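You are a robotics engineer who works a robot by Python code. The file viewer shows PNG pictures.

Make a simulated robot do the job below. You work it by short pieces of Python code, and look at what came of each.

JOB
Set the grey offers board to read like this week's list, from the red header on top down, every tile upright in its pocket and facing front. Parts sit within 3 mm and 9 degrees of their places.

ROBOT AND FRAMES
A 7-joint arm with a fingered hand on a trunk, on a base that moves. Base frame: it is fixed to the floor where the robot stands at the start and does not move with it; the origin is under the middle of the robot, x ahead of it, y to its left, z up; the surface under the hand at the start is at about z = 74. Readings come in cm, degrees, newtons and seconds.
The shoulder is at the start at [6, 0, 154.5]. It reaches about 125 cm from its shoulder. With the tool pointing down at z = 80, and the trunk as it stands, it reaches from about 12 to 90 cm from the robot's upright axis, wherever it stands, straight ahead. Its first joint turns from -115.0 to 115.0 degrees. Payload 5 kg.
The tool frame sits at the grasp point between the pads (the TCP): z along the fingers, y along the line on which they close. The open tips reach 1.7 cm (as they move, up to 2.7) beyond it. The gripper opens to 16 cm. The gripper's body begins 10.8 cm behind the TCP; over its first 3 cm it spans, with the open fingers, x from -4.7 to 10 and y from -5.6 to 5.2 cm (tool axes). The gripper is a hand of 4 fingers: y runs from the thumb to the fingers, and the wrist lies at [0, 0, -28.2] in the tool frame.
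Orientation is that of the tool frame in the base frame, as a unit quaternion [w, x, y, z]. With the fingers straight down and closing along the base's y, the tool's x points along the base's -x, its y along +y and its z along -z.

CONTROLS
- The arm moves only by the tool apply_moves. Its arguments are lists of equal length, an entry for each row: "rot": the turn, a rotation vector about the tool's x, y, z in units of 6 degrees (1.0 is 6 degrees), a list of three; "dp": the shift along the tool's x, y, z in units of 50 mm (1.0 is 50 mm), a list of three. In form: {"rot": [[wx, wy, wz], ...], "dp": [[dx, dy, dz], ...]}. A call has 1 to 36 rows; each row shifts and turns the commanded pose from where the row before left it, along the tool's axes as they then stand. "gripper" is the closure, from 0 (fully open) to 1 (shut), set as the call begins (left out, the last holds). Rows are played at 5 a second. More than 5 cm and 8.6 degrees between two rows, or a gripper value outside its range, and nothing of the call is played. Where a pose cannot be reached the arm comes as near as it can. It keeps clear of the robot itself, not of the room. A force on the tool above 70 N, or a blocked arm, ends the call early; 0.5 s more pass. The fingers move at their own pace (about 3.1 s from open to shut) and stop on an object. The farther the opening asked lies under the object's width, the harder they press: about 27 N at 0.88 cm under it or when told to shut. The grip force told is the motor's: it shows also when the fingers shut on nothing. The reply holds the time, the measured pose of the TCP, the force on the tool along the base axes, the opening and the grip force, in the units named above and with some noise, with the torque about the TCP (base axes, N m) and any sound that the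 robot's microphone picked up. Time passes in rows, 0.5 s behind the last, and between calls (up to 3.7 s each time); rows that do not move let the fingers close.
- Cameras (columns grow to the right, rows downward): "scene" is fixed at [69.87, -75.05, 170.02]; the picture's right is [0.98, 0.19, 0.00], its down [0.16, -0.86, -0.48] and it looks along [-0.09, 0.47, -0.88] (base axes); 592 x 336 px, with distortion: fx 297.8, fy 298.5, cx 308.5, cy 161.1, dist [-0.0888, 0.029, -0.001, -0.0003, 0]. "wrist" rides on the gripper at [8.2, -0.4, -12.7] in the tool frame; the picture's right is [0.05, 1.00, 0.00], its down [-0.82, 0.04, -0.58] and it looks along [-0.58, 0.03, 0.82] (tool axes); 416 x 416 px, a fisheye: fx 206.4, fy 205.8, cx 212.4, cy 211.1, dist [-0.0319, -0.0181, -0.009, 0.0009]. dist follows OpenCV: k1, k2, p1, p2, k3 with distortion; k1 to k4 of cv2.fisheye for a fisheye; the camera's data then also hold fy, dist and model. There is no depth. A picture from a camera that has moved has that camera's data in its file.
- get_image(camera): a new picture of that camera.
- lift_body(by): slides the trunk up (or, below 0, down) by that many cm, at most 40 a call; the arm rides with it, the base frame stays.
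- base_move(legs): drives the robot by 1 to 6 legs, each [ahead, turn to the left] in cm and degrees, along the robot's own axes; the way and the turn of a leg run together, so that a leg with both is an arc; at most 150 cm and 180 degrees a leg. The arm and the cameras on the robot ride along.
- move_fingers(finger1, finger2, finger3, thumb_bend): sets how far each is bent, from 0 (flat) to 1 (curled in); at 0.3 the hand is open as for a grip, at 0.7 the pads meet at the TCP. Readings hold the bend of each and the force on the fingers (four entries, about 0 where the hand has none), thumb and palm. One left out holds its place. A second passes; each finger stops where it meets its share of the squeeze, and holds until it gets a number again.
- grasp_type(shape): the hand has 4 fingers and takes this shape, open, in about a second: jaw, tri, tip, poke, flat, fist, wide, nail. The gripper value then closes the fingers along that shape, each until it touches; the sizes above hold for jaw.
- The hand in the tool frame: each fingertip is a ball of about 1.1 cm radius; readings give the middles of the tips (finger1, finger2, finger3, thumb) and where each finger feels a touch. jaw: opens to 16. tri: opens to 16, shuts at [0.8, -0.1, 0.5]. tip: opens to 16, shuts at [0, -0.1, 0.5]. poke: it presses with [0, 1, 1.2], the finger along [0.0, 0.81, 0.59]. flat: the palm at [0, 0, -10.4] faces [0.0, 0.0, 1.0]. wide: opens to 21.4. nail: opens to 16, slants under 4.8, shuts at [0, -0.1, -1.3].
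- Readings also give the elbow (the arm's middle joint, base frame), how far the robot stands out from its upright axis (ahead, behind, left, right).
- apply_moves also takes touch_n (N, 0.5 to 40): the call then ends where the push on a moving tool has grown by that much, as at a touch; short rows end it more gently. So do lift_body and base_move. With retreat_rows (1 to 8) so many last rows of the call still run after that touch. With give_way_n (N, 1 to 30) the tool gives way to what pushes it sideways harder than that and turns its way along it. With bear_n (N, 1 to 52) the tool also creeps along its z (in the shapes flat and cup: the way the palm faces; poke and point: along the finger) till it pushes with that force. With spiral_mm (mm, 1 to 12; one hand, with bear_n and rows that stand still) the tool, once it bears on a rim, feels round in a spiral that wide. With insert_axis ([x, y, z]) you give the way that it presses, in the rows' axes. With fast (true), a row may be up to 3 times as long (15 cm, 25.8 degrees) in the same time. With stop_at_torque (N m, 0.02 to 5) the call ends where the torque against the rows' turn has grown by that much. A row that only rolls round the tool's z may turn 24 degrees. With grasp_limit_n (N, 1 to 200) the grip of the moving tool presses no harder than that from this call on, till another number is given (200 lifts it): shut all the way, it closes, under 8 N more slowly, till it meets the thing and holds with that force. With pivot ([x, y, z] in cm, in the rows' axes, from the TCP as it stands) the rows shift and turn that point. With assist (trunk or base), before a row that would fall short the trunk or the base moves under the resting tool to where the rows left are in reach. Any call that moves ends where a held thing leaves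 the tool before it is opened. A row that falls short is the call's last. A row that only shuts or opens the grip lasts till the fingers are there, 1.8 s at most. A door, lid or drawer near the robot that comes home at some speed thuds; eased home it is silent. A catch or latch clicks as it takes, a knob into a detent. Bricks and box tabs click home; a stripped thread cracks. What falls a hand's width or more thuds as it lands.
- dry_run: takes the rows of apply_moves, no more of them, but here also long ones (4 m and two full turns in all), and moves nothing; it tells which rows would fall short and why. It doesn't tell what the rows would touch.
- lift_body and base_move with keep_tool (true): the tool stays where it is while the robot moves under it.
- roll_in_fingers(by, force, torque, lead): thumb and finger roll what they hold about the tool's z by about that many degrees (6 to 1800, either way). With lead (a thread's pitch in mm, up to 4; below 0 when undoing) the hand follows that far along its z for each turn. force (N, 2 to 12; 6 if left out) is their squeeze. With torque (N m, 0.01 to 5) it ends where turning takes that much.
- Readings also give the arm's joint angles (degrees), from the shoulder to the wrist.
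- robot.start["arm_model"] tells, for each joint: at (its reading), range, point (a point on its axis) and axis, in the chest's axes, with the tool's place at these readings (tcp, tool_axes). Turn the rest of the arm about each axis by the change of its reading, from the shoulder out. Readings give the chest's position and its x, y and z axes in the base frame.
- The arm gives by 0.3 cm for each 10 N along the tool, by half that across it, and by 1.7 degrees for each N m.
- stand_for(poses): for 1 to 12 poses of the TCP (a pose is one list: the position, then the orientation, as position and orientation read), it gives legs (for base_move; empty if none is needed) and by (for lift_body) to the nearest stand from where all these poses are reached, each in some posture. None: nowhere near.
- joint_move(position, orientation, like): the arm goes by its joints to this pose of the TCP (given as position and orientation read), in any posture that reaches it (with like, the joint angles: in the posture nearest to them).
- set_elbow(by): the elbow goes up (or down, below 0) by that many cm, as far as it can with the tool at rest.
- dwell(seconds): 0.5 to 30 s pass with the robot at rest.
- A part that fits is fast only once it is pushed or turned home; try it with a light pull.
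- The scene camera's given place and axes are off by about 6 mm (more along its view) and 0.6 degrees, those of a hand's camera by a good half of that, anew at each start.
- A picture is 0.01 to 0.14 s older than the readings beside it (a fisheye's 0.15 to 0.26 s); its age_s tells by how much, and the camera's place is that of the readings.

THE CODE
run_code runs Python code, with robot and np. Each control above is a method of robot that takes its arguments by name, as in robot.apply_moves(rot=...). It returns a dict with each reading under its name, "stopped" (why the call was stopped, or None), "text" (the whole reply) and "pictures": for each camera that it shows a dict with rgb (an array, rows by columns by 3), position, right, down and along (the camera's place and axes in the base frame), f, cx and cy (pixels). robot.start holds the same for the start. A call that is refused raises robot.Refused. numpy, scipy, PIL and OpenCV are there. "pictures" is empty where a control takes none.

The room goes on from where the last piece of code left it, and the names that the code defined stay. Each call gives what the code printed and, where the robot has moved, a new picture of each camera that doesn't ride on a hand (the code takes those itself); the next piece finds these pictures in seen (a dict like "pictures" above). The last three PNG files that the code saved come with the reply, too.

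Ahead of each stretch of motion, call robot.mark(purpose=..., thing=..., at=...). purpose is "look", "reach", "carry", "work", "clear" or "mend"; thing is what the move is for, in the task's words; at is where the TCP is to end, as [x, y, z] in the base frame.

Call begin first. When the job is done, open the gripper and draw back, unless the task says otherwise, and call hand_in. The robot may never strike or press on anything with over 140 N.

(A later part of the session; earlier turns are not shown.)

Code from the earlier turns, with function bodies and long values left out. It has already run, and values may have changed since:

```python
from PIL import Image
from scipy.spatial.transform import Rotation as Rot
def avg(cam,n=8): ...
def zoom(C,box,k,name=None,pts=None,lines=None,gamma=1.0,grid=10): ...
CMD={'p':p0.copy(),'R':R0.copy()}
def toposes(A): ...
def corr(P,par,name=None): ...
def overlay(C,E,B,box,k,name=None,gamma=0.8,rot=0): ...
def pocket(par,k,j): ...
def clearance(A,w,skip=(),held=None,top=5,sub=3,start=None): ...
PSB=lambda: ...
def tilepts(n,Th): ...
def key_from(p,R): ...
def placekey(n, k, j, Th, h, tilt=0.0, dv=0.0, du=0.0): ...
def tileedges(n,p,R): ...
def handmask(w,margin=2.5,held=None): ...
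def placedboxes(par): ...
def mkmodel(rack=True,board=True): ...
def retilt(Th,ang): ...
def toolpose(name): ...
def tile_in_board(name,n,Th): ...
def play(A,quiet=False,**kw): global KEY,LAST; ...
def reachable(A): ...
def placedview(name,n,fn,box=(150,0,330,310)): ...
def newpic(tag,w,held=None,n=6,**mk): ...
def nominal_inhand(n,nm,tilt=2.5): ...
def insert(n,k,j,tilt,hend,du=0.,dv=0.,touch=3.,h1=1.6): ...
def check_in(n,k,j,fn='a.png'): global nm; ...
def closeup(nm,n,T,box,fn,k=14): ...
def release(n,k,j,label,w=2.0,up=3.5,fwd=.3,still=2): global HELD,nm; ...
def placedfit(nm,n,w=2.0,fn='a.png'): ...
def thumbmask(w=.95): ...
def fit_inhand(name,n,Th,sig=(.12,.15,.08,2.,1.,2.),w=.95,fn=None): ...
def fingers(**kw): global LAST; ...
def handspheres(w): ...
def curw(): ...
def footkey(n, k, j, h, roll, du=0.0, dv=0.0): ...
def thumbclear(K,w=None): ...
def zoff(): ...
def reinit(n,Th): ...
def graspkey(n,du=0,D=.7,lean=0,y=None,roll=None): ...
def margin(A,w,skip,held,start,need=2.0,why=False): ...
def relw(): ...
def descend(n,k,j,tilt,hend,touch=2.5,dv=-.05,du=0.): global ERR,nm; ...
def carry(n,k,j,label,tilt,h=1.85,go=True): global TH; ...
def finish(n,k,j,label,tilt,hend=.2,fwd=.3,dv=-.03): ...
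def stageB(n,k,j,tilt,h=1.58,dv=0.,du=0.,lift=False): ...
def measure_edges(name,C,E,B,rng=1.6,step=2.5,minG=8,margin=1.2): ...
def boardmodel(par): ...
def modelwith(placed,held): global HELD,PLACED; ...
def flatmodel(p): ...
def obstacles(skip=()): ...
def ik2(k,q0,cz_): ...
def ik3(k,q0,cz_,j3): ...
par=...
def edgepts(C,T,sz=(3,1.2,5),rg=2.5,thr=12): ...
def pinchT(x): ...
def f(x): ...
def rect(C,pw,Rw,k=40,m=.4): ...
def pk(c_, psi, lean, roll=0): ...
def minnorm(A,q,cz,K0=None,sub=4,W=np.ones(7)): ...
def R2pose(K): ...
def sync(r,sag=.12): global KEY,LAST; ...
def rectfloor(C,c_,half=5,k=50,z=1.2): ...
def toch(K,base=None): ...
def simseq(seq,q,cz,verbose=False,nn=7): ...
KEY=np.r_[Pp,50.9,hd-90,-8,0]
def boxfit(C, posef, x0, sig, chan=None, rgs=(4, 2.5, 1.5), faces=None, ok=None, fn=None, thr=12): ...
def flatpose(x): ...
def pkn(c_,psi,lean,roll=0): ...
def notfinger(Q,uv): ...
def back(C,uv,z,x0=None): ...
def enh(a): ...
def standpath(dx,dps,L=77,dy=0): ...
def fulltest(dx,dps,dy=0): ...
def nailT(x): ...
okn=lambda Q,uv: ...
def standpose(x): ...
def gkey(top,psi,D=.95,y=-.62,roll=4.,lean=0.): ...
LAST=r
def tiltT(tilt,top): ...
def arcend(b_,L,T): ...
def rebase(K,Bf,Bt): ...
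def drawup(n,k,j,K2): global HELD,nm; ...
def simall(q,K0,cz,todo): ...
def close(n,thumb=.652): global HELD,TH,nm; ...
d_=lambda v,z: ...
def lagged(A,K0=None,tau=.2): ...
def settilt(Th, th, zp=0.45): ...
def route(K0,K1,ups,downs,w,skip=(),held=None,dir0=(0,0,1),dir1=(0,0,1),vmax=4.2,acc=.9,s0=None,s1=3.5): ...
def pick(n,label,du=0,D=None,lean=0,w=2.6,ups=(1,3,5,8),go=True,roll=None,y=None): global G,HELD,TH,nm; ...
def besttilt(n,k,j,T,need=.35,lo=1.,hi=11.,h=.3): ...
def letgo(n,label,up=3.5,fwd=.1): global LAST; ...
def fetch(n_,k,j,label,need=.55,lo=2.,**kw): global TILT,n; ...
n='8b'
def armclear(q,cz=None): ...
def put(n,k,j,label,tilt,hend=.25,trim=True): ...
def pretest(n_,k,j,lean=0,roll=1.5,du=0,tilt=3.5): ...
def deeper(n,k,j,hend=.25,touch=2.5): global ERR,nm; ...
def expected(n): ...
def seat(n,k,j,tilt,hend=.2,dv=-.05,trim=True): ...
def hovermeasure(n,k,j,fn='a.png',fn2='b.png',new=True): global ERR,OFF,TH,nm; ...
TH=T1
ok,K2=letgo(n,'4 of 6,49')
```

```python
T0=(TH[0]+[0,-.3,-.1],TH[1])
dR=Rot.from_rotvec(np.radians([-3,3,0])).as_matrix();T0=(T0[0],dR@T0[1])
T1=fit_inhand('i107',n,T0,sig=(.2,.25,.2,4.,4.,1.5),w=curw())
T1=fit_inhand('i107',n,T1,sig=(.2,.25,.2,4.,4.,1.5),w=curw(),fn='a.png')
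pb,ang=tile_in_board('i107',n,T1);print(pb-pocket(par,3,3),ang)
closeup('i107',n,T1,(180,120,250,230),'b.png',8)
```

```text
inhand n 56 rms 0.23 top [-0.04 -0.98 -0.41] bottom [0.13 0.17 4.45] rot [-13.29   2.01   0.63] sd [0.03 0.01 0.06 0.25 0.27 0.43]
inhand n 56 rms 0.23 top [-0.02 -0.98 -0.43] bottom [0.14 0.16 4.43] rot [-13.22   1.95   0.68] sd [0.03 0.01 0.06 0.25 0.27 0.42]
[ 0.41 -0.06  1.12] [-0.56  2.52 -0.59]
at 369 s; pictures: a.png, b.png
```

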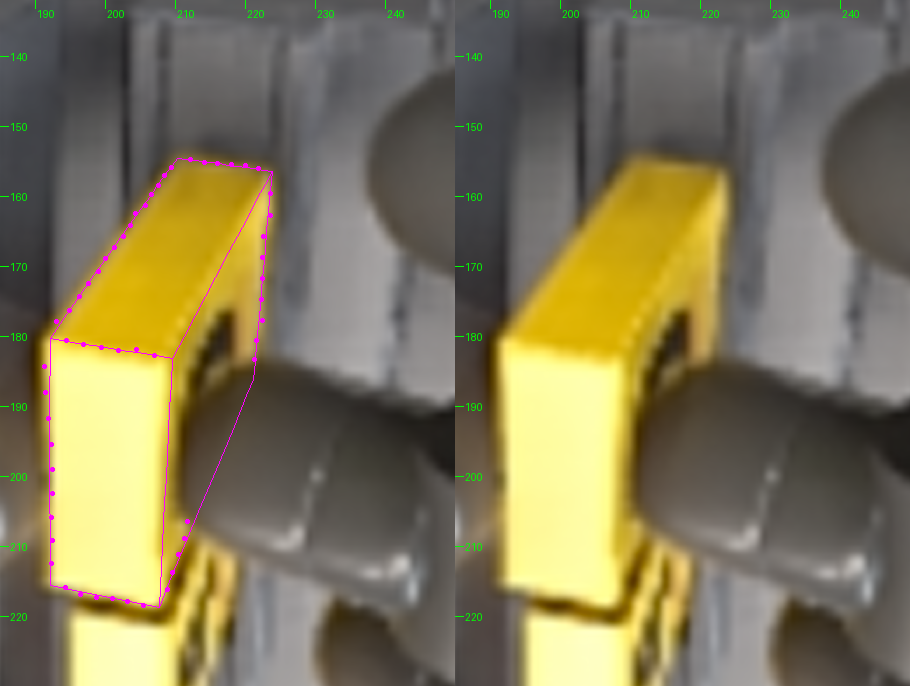

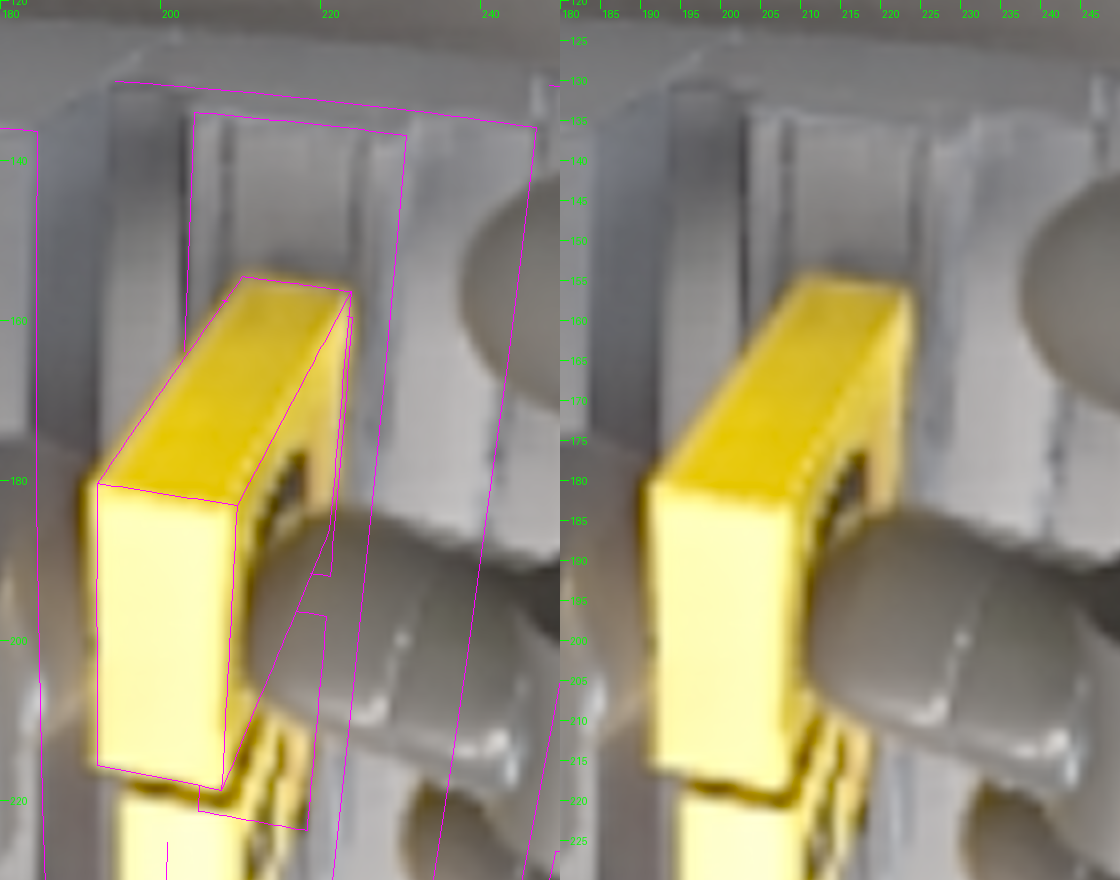

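```python
TH=T1
OFF=KEY-key_from(*toolpose('i107'));print(OFF)
robot.mark(purpose='mend',thing='9 of 6,49',at=[80.3,-46.65,82.6])
off=zoff();K1=placekey(n,3,3,TH,1.72,2.,dv=-.02,du=0.)+off;print(K1-KEY,thumbclear(placekey(n,3,3,TH,.25,2.)))
first=KEY+(K1-KEY)*[.1,.1,1,.1,.1,.1]
r=play([first,KEY+(K1-KEY)*[.6,.6,1,.6,.6,.6],K1]+[K1]*7);hovermeasure(n,3,3)
```

```text
[-0.14  0.04 -0.02 -0.12 -0.02 -0.44]
[-0.23 -0.12  0.49 -0.02 -2.56  2.62] [(0.78, 'thumb', 'P5a', 0.0), (1.15, 'thumb', 'board7', 0.0), (1.2, 'thumb', 'board6', 0.0)]
t 371.6   p [80.3, -46.91, 83.62] err [-0.11 -0.24 -0.1 ] F [0.0, 0.0, 0.9] w 4.05 ff [0.1, 6.0, 0.1, 0.0, 6.0, 0.0]
   j [15.4, 102.6, -50.3, 34.7, 73.3, 69.1, 44.0] tips [[3.0, 2.39, 0.64], [0.0, 0.59, -0.13], [-3.05, 2.38, 0.59], [0.03, -2.36, 0.37]] [None, [0.07, -0.14, 0.05], None, [-0.02, -1.31, 0.23]]
h108 [-0.0, 0.11, 0.02, -0.11, 0.18, 0.04]
inhand n 50 rms 0.21 top [-0.03 -0.77 -0.47] bottom [0.06 0.02 4.46] rot [-9.01  1.01  0.31] sd [0.03 0.01 0.07 0.22 0.28 0.36]
>> bottom - pocket [-0.2   0.01  1.62] yaw lean tilt [ 0.32 -0.54  6.04]
   off [ 0.01  0.12  0.01 -0.13 -0.38 -0.27]
at 372 s; pictures: scene, a.png, b.png
```

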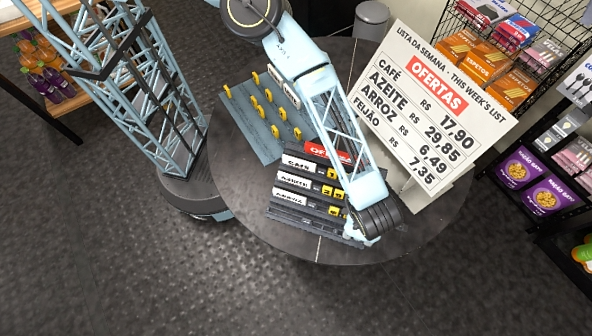

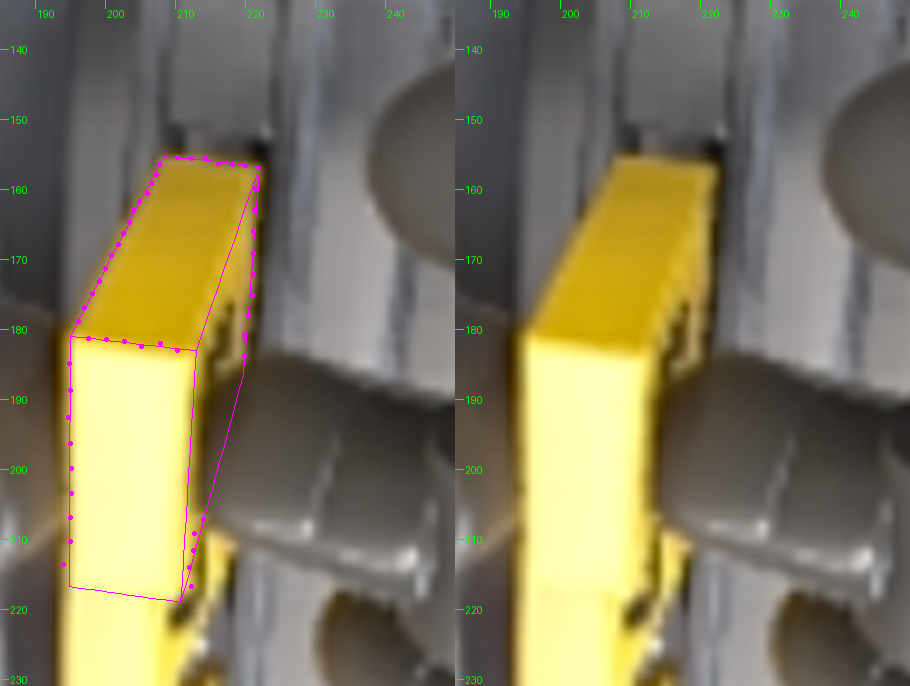

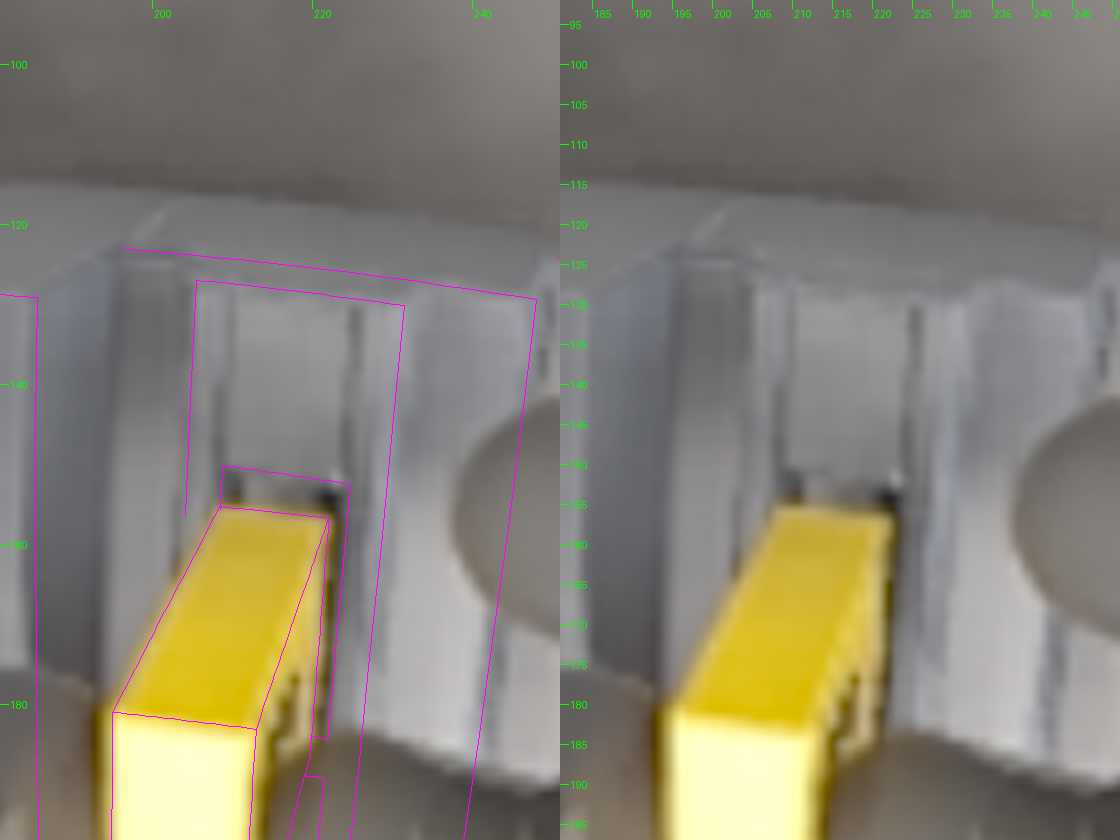

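```python
robot.mark(purpose='carry',thing='9 of 6,49',at=[80.45,-46.8,82.3])
r=stageB(n,3,3,3.5,h=1.47,dv=-.04,du=-.04)
```

```text
stage B step [ 0.13  0.13 -0.11 -0.24  0.54 -2.54]
t 372.9   p [80.54, -46.74, 83.55] err [ 0.   -0.2  -0.05] F [-0.4, -0.9, 0.1] w 4.05 ff [0.0, 6.1, 0.0, 0.0, 6.1, 0.0]
   j [13.1, 101.7, -50.6, 38.3, 73.3, 66.4, 43.8] tips [[3.0, 2.39, 0.64], [0.0, 0.59, -0.13], [-3.05, 2.38, 0.59], [0.03, -2.36, 0.37]] [None, [-0.06, -0.16, -0.02], None, [-0.04, -1.26, 0.14]]
h109 [0.04, 0.08, 0.07, -0.07, 0.34, 0.15]
inhand n 50 rms 0.2 top [-0.02 -0.75 -0.49] bottom [0.06 0.02 4.45] rot [-8.75  0.91  0.26] sd [0.03 0.01 0.07 0.22 0.28 0.35]
>> bottom - pocket [-0.03 -0.02  1.5 ] yaw lean tilt [-0.22 -0.35  3.93]
   off [-0.01  0.12 -0.02  0.19 -0.12 -0.44]
at 373 s; pictures: scene, a.png, b.png
```

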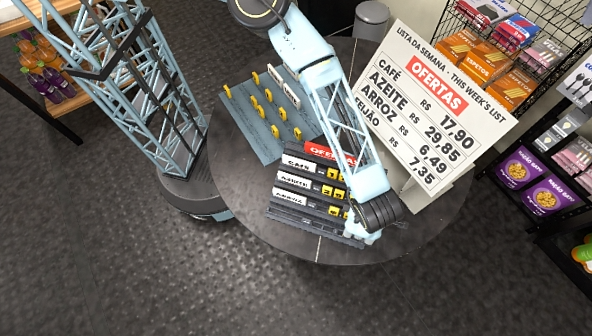

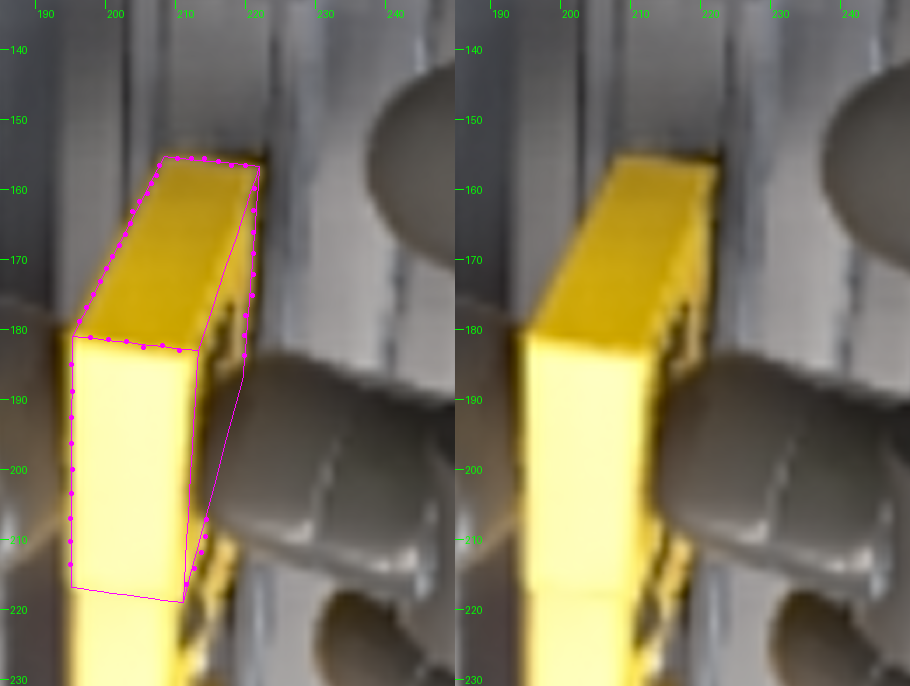

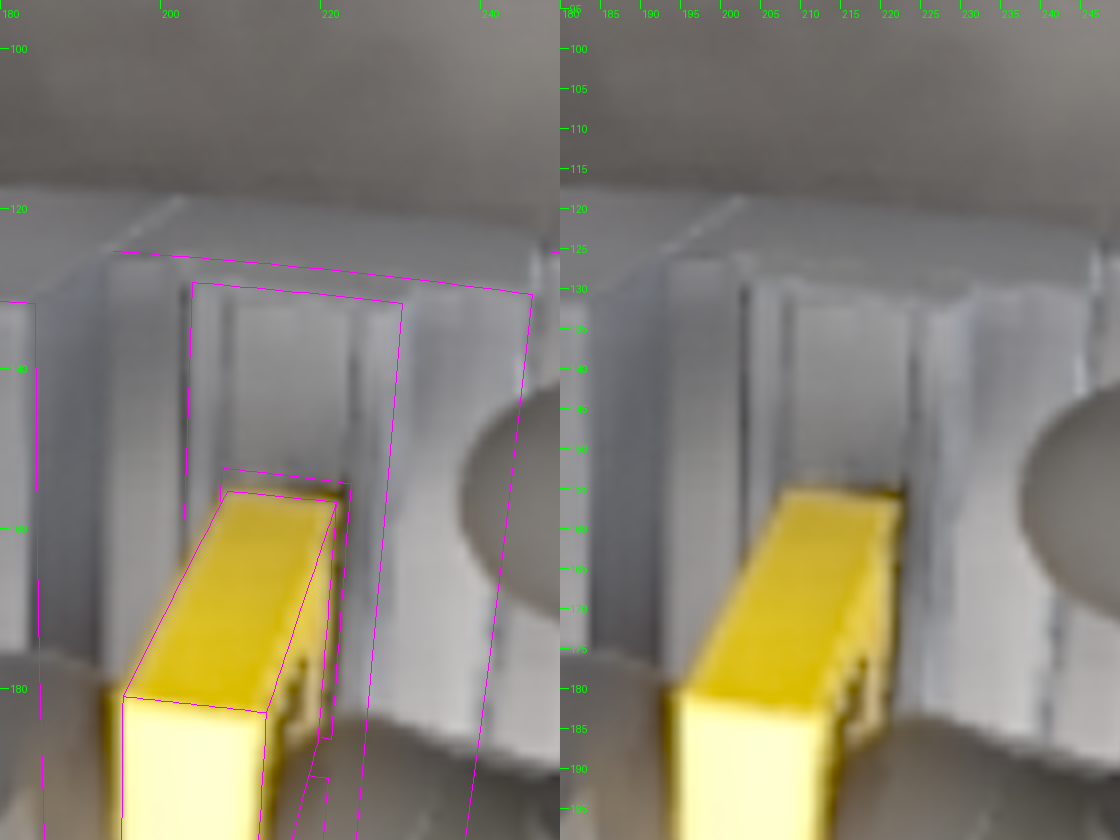

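```python
r,ok=descend(n,3,3,3.8,.27,dv=-.06,du=-.04,touch=3.);print(ok)
if ok:
    ok,K2=letgo(n,'9 of 6,49');print(ok)
    if ok: drawup(n,3,3,K2)
```

```text
first step [-0.04 -0.03 -0.11  0.27  0.36 -0.13] end clearance [(0.65, 'thumb', 'P5a', 0.0), (1.15, 'thumb', 'board6', 0.0), (1.17, 'thumb', 'P4', 0.0)]
t 374.6   p [80.54, -46.76, 82.39] err [ 0.04 -0.22  0.04] F [-0.5, 0.1, 0.4] w 4.05 ff [0.1, 5.9, 0.1, 0.0, 6.2, 0.0]
   j [14.2, 103.2, -50.6, 35.4, 72.8, 66.3, 44.7] tips [[3.0, 2.39, 0.64], [0.04, 0.65, -0.08], [-3.05, 2.38, 0.59], [0.03, -2.36, 0.37]] [None, [0.01, -0.22, -0.03], None, [0.06, -1.23, 0.36]]
i110 [0.0, 0.08, 0.12, 0.01, 0.24, 0.0]
>> foot - pocket [-0.06 -0.05  0.28] yaw lean tilt [ 0.25 -0.42  3.82]
   top face shift px [ 0.38 -0.2 ]
True
t 375.5 None p [80.54, -46.76, 82.37] w 4.52 gf 0.1 ff [0.1, 0.0, 0.0, 0.0, 0.0, 0.0] bend [0.64, 0.67, 0.63, 0.62] 
   tips [[3.0, 2.39, 0.64], [0.01, 1.86, 0.26], [-3.05, 2.38, 0.59], [0.04, -2.92, 0.39]] 
True
draw-up clearance [(0.18, 'thumb', 'P5a', 0.0), (0.66, 'thumb', 'board7', 0.0)]
t 376.9   p [80.38, -46.91, 85.75] err [-0.11 -0.27 -0.1 ] F [-0.1, 0.2, 0.4] w 4.47 ff [0.0, 0.0, 0.1, 0.1, 0.1, 0.0]
r111 [0.07, 0.04, 0.06, -0.1, 0.22, 0.12]
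at 377 s; pictures: scene, b.png, a.png
```

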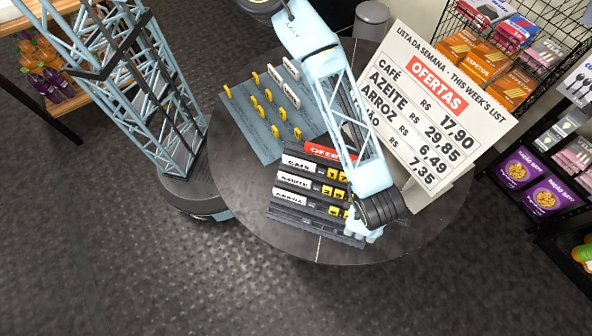

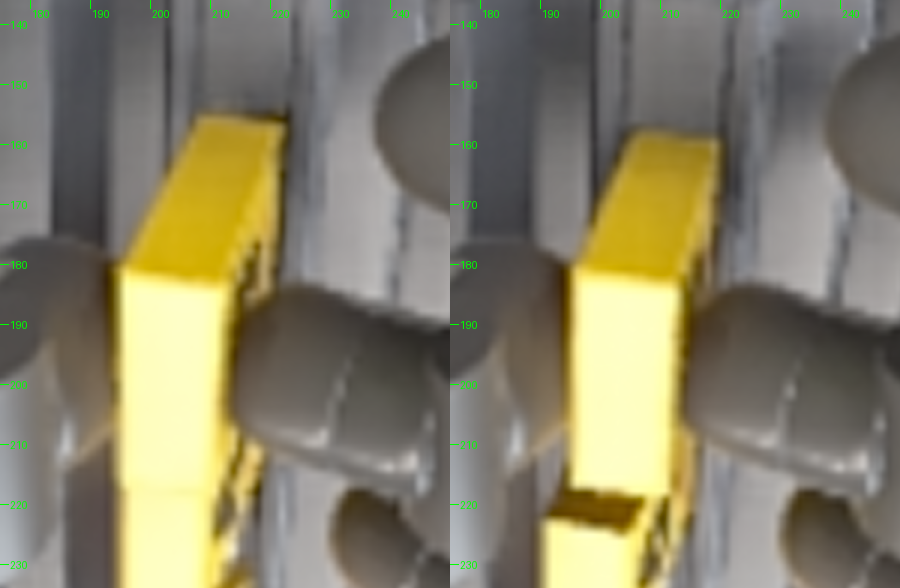

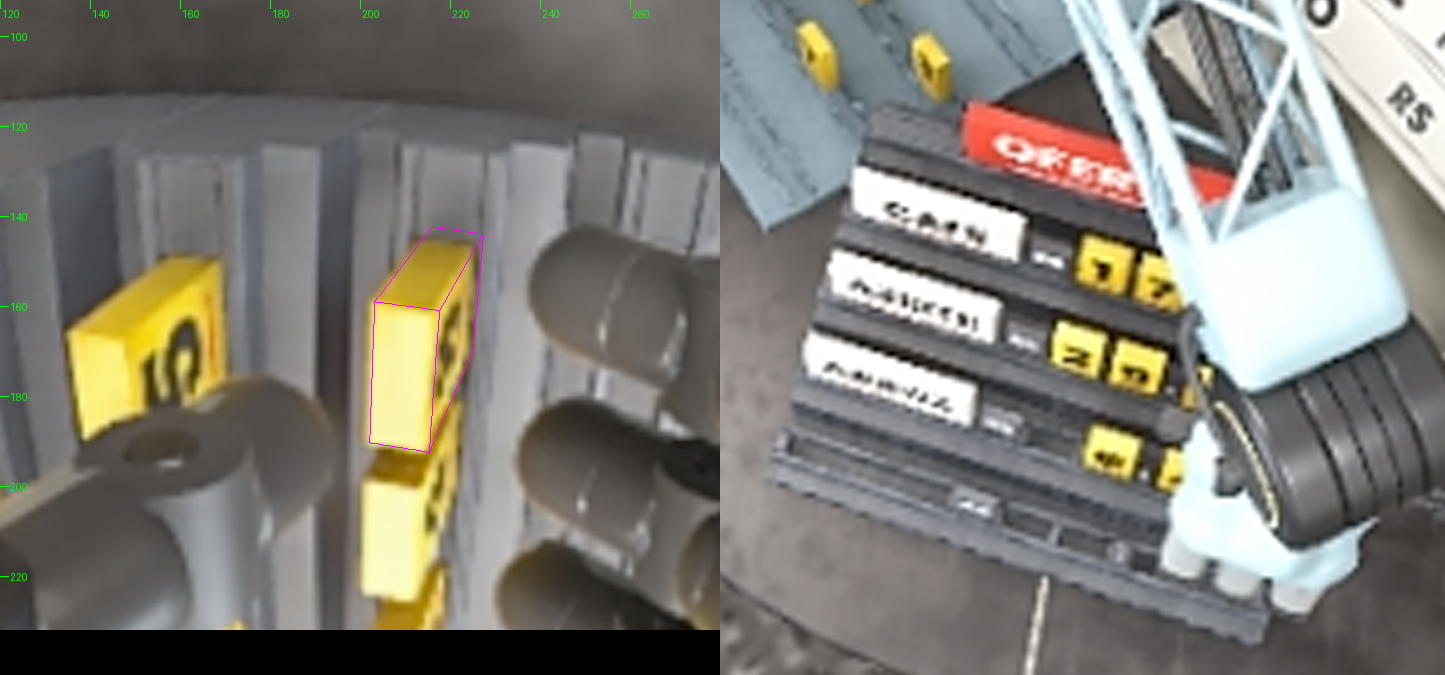

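```python
KEY[2]+=.2;CMD['p'],CMD['R']=toposes([KEY])[0]
print(pretest('FEIJAO',4,'w',roll=5,du=1,tilt=7.8))
print(pretest('7a',4,1,lean=0,roll=2))
print(pretest('3',4,2,lean=0,roll=2))
print(pretest('5b',4,3,lean=0,roll=2))
for m in ('FEIJAO','7a','3','5b'):
    G_=graspkey(m,0,.85,0,y=-.2,roll=2);print(m,G_,[x for x in clearance([G_],2.6,start=G_,top=12) if x[2]!=m][:3])
```

```text
FEIJAO 29 every row is in reach
  end j [  6.  98. -50.  81.  94.  62.   5.] arm to list 18.4
True
7a 22 every row is in reach
  end j [ 14.  99. -46.  55.  77.  61.  27.] arm to list 19.2
True
3 20 every row is in reach
  end j [ 17. 103. -48.  40.  74.  64.  37.] arm to list 12.6
True
5b 28 would fall short: row 28 (row 28: the arm would meet the robot's body; short by 1.1 cm and 0.0 degrees; the last pose is in reach with the trunk moved by -5.0 cm; with assist the robot looks for a place from which the rows are in reach)
  end j [ 25. 110. -50.  17.  68.  68.  51.] arm to list 19.2
False
FEIJAO [  39.69    9.59   79.34 -136.06    0.      2.  ] [(1.28, 'f3', '0a', 0.0), (1.99, 'f2', '0a', 0.0), (2.64, 'thumb', 'ACUCAR', 0.0)]
7a [  46.26  -17.35   79.35 -136.06    0.      2.  ] [(2.93, 'f1', 'rack', 0.0), (2.93, 'f2', 'rack', 0.0), (2.93, 'f3', 'rack', 0.0)]
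3 [  54.74  -16.82   79.35 -136.06    0.      2.  ] [(0.71, 'f3', '7a', 0.0), (0.94, 'f1', 'board0', 0.0), (1.96, 'cam', 'PHDR', 0.0)]
5b [  34.83   -5.49   79.35 -136.06    0.      2.  ] [(1.03, 'f1', '6a', 0.0), (1.78, 'thumb', '1a', 0.0), (2.93, 'f1', 'rack', 0.0)]
at 377 s; pictures: scene
```

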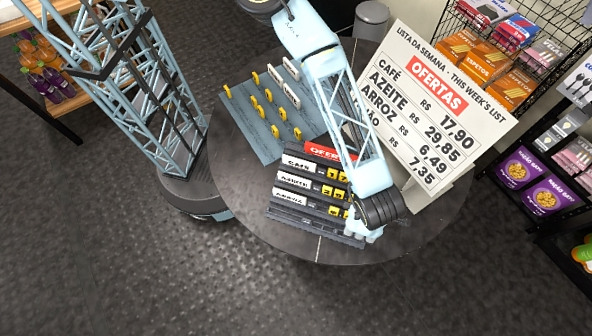

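```python
fetch('FEIJAO',4,'w','FEIJÃO',need=.4,roll=5,du=1,y=.13,D=.75)
```

```text
route margin 0.22 rows 24 via [ 80.49 -46.64  91.05] [ 60.48 -18.75  98.85] [40.48  9.13 86.65] list (11.26, 'thumb', 'list', 12.3)
at grasp [(1.41, 'f3', '0a', 0.0), (2.09, 'f1', '1a', 0.0), (2.6, 'thumb', 'ACUCAR', 0.0), (2.71, 'f1', 'LEITE', 0.0)]
t 382.2   p [40.35, 8.94, 79.24] err [-0.13 -0.19 -0.41] F [0.6, 0.2, 0.0] w 2.73 ff [0.1, 0.1, 0.1, 0.0, 0.1, 0.0]
   j [-52.8, 84.0, -19.0, 122.1, 147.2, 35.2, 34.4] tips [[2.99, 2.45, 0.62], [-0.04, 2.39, 0.6], [-3.05, 2.38, 0.59], [-0.04, -2.66, 0.43]] 
g112 [-0.23, -0.05, 0.04, 0.0, -0.07, 0.21]
grasp err uvz [-0.07  0.05 -0.16] [0.19 0.29 0.09] off [-0.11 -0.03  0.26]
t 383.9   p [40.35, 8.95, 79.2] err [-0.13 -0.18 -0.45] F [0.0, -0.5, 0.1] w 1.16 ff [3.7, 4.1, 4.2, 0.1, 11.3, 0.0]
   j [-52.9, 84.0, -19.0, 122.0, 147.2, 35.2, 34.4] tips [[3.03, 1.57, 0.63], [-0.02, 1.5, 0.55], [-2.98, 1.47, 0.68], [0.0, -1.59, 0.34]] [[2.95, 0.63, 0.58], [0.02, 0.64, 0.64], [-3.02, 0.54, 0.57], [0.01, -0.61, 0.31]]
c113 [-0.14, -0.04, 0.0, -0.07, 0.12, -0.12]
inhand n 90 rms 0.25 top [-0.99  0.09 -0.26] bottom [-1.04  0.37  4.73] rot [-3.11 -0.63 -0.18] sd [0.03 0.01 0.04 0.21 0.64 0.11]
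tilt 7.0
route margin 0.05 rows 23 via [40.48  9.13 88.65] [ 49.12 -19.29  99.53] [ 57.77 -47.71  90.41] list (19.25, 'tile', 'list', 10.0)
t 389.0   p [57.56, -47.95, 81.84] err [-0.21 -0.24 -0.07] F [-0.4, 0.6, -0.5] w 1.07 ff [3.8, 4.1, 3.8, 0.0, 11.8, 0.0]
   j [2.8, 95.9, -50.6, 85.7, 95.8, 58.9, 3.0] tips [[2.97, 1.37, 0.59], [-0.03, 1.38, 0.61], [-2.95, 1.37, 0.7], [0.0, -1.59, 0.34]] [[2.98, 0.6, 0.56], [0.01, 0.59, 0.59], [-3.02, 0.61, 0.6], [0.04, -0.62, 0.27]]
h114 [0.0, 0.12, 0.03, 0.16, 0.16, 0.11]
inhand n 90 rms 0.23 top [-0.92  0.11 -0.29] bottom [-1.04  0.09  4.71] rot [ 0.31 -1.37  0.16] sd [0.03 0.01 0.04 0.2  0.54 0.1 ]
>> bottom - pocket [-0.17  0.1   2.17] yaw lean tilt [-0.17 -0.69  9.28]
   off [ 0.15  0.11 -0.12 -0.16 -0.1  -0.06]
tilt now 8.5
at 389 s; pictures: scene, c.png, a.png, b.png
```

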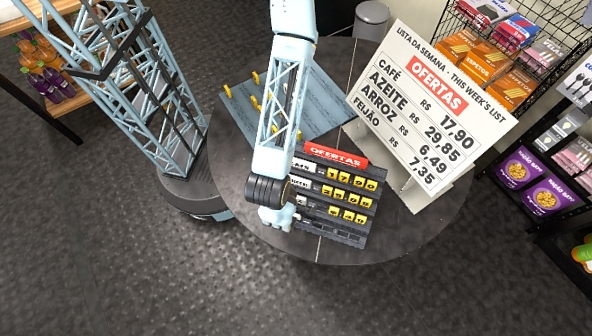

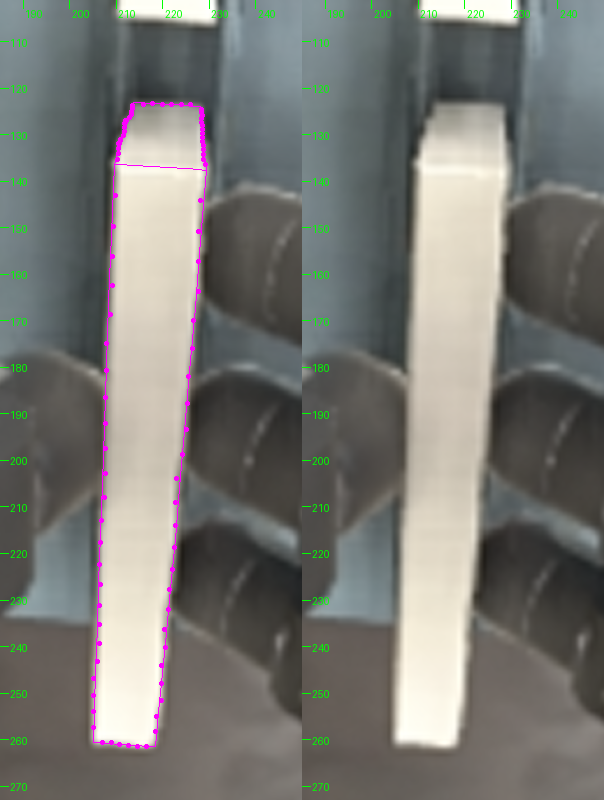

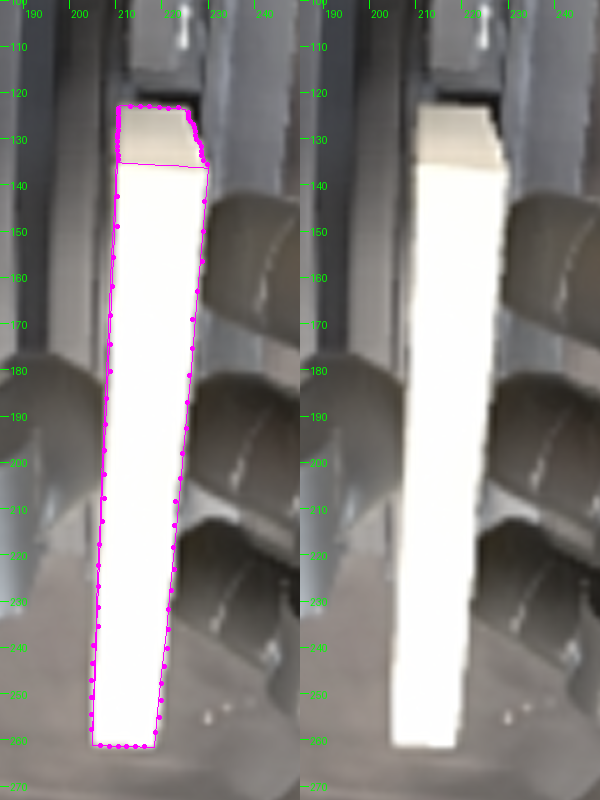

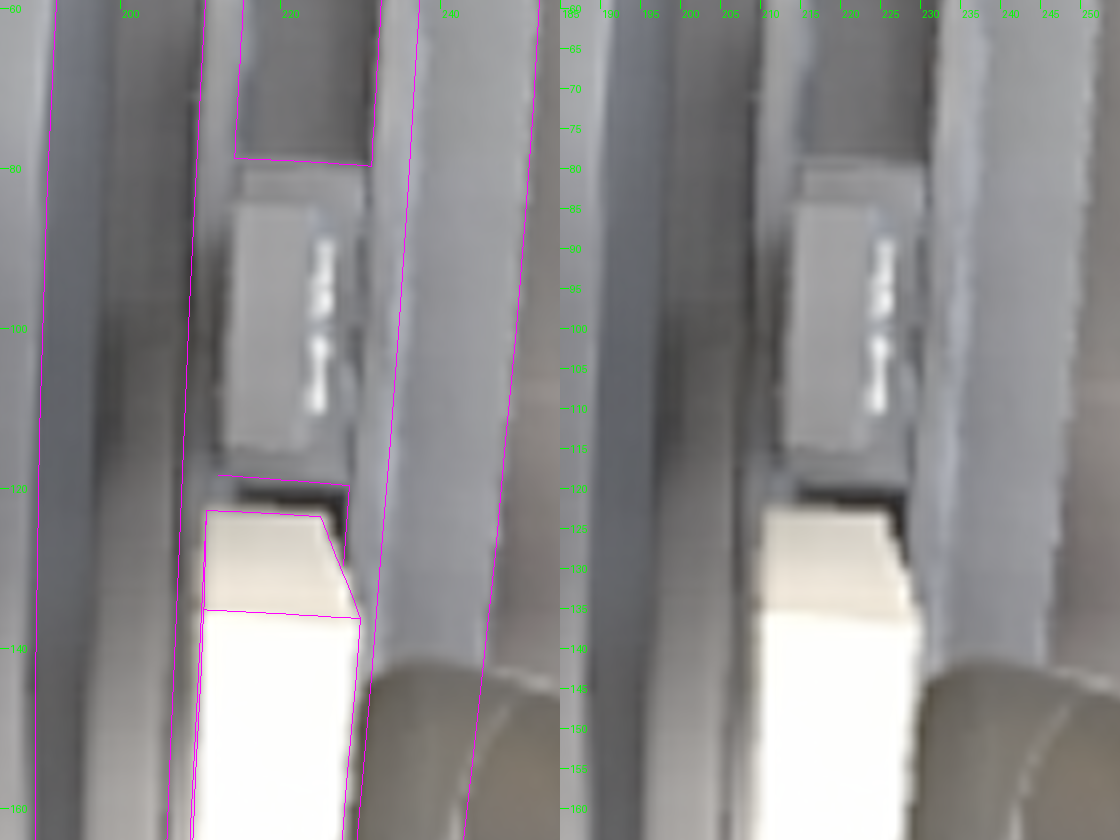

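```python
TILT=8.;print(thumbclear(placekey(n,4,'w',TH,.35,TILT)))
r=stageB(n,4,'w',TILT,h=1.55,dv=-.05,du=-.02)
```

```text
[(0.4, 'thumb', 'PARROZ', 0.0), (1.42, 'thumb', 'board10', 0.0), (1.57, 'thumb', 'board11', 0.0)]
stage B step [ 0.09 -0.05 -0.51  0.17  0.68 -1.28]
t 390.2   p [57.8, -48.03, 81.19] err [-0.06 -0.26 -0.21] F [0.4, -0.1, 0.0] w 1.07 ff [3.8, 4.3, 3.9, 0.0, 11.8, 0.1]
   j [2.5, 96.3, -50.2, 85.6, 96.6, 57.5, 2.9] tips [[2.97, 1.37, 0.59], [-0.03, 1.38, 0.61], [-2.95, 1.37, 0.7], [0.0, -1.59, 0.34]] [[3.02, 0.59, 0.57], [0.01, 0.63, 0.6], [-3.01, 0.53, 0.64], [0.03, -0.63, 0.36]]
h115 [-0.11, 0.26, 0.05, -0.13, 0.13, 0.07]
inhand n 83 rms 0.24 top [-0.94  0.11 -0.28] bottom [-1.05  0.12  4.72] rot [-0.11 -1.21  0.14] sd [0.03 0.01 0.04 0.14 0.49 0.08]
>> bottom - pocket [0.01 0.03 1.41] yaw lean tilt [-0.14  0.11  7.84]
   off [ 0.09  0.03  0.11 -0.01 -0.05 -0.32]
at 390 s; pictures: scene, a.png, b.png
```

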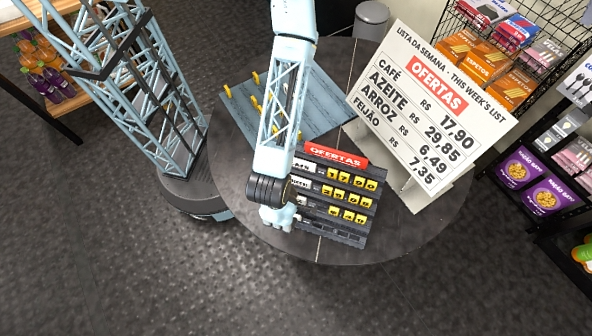

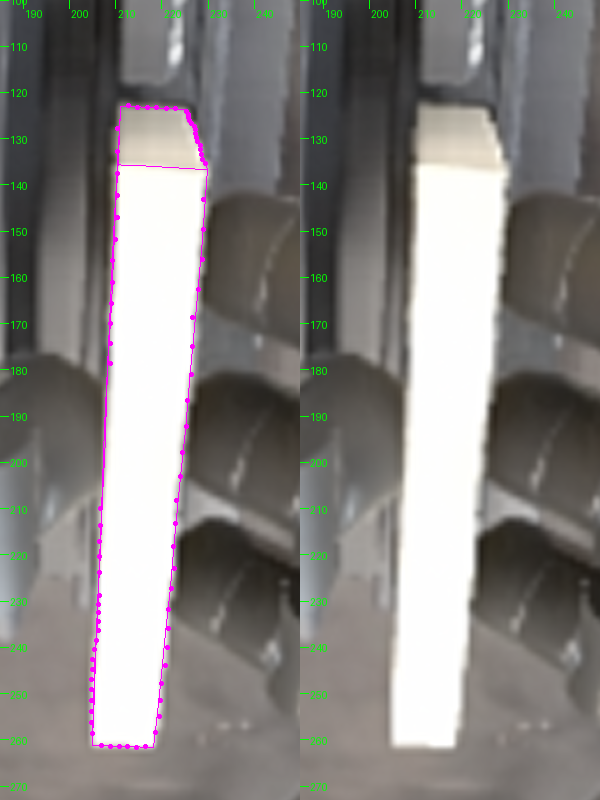

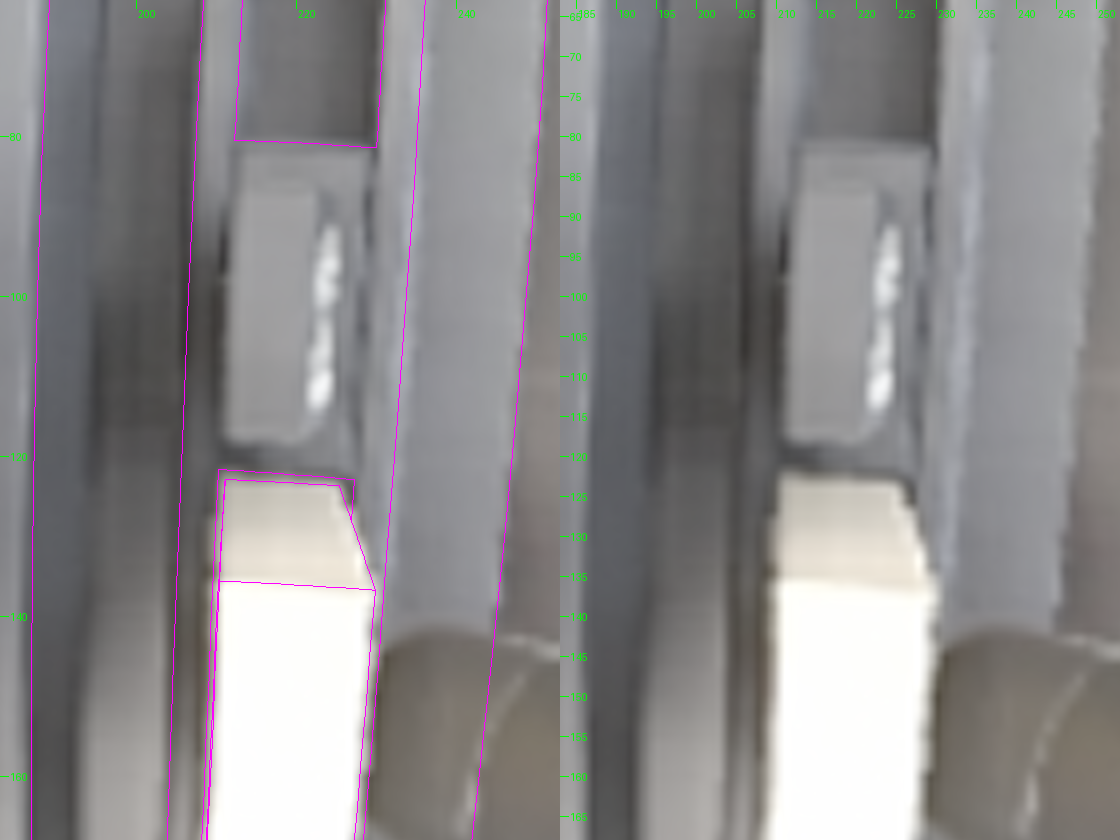

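```python
r,ok=descend(n,4,'w',TILT,.35,dv=-.05,du=-.01,touch=3.);print(ok)
if ok:
    ok,K2=letgo(n,'FEIJÃO');print(ok)
    if ok or max(LAST['finger forces'][:5])<.5: drawup(n,4,'w',K2)
```

```text
first step [-0.03 -0.09 -0.    0.14 -0.11  0.16] end clearance [(0.43, 'thumb', 'PARROZ', 0.0), (1.43, 'thumb', 'board10', 0.0), (1.58, 'thumb', 'board11', 0.0)]
t 391.7 STOP: stopped in row 5: the force on the tool changed by as much as was aske p [57.71, -48.05, 80.73] err [-0.13 -0.22 -0.02] F [0.4, -0.4, -0.3] w 1.04 ff [3.5, 3.7, 3.5, 0.0, 10.9, 0.0]
   j [2.9, 96.6, -49.9, 85.2, 96.6, 57.2, 2.8] tips [[2.97, 1.37, 0.59], [-0.03, 1.38, 0.61], [-2.95, 1.37, 0.7], [0.0, -1.59, 0.34]] [[3.02, 0.61, 0.55], [0.0, 0.56, 0.63], [-3.01, 0.59, 0.58], [-0.03, -0.59, 0.3]]
i116 [0.0, 0.16, -0.04, -0.22, 0.22, 0.12]
>> foot - pocket [-0.04 -0.04  0.93] yaw lean tilt [-0.12  0.15  8.05]
   top face shift px [-0.44 -0.33]
False
at 392 s; pictures: scene, b.png
```

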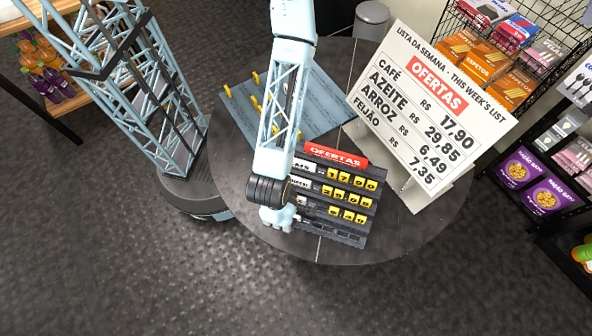

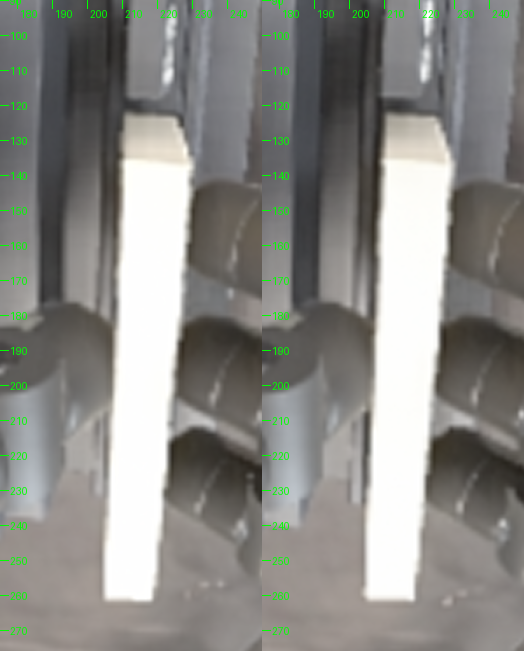

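```python
print(LAST['text'][:900])
T1=fit_inhand('i116',n,TH,sig=(.15,.2,.15,3.,3.,1.5),w=curw(),fn='a.png')
pb,ang=tile_in_board('i116',n,T1);print(pb-pocket(par,4,'w'),ang)
closeup('i116',n,T1,(190,95,250,160),'b.png',10)
S_=corr(avg('scene',8),par);tp,tR=toolpose('i116');Et,Bt=tileedges(n,tp+tR@T1[0],tR@T1[1]);E,B=boardmodel(par)
I1=overlay(S_,np.r_[np.asarray(E),Et],Bt,(255,190,315,235),13,None,gamma=.6);I2=zoom(S_,(255,190,315,235),13,None,gamma=.6);I=Image.new('RGB',(I1.width*2,I1.height));I.paste(I1,(0,0));I.paste(I2,(I1.width,0));I.save('c.png')
```

```text
time: 391.7
position: [57.71, -48.05, 80.73]
orientation: [-0.065, 0.995, -0.07, 0.016]
contact_force: [0.4, -0.4, -0.3]
wrist_torque: [0.01, 0.01, 0.01]
gripper_width: 1.04
gripper_force: 14.7
shape: jaw
bend: [0.68, 0.68, 0.68, 0.67]
finger forces: [3.5, 3.7, 3.5, 0.0, 10.9, 0.0]
fingertips: [[2.97, 1.37, 0.59], [-0.03, 1.38, 0.61], [-2.95, 1.37, 0.7], [0.0, -1.59, 0.34]]
touch: [[3.02, 0.61, 0.55], [0.0, 0.56, 0.63], [-3.01, 0.59, 0.58], [-0.03, -0.59, 0.3]]
joint angles: [2.9, 96.6, -49.9, 85.2, 96.6, 57.2, 2.8]
elbow: [54.67, -16.45, 138.73]
joints allow a turn about the tool's z of: [170.0, -170.0]
trunk travel left (down, up): [-82.7, 16.3]
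robot x, y, heading: [-0.14, -8.78, -1.7]
stands out: [69.3, 31.0, 35.0, 46.3]
chest position: [0.07, -8.9, 147.29]
chest axes: [[0.9994, -0.0338, -0.0003], [0.0338, 0.9994, 0.0], [0.0003, -0.0001, 1.0]]
stopped in row 5: the force on the tool 
inhand n 90 rms 0.21 top [-0.93  0.08 -0.28] bottom [-1.05  0.08  4.72] rot [-0.   -1.29  0.1 ] sd [0.03 0.   0.04 0.19 0.57 0.09]
[-0.04 -0.    0.93] [-0.08  0.07  8.16]
at 392 s; pictures: a.png, b.png, c.png
```

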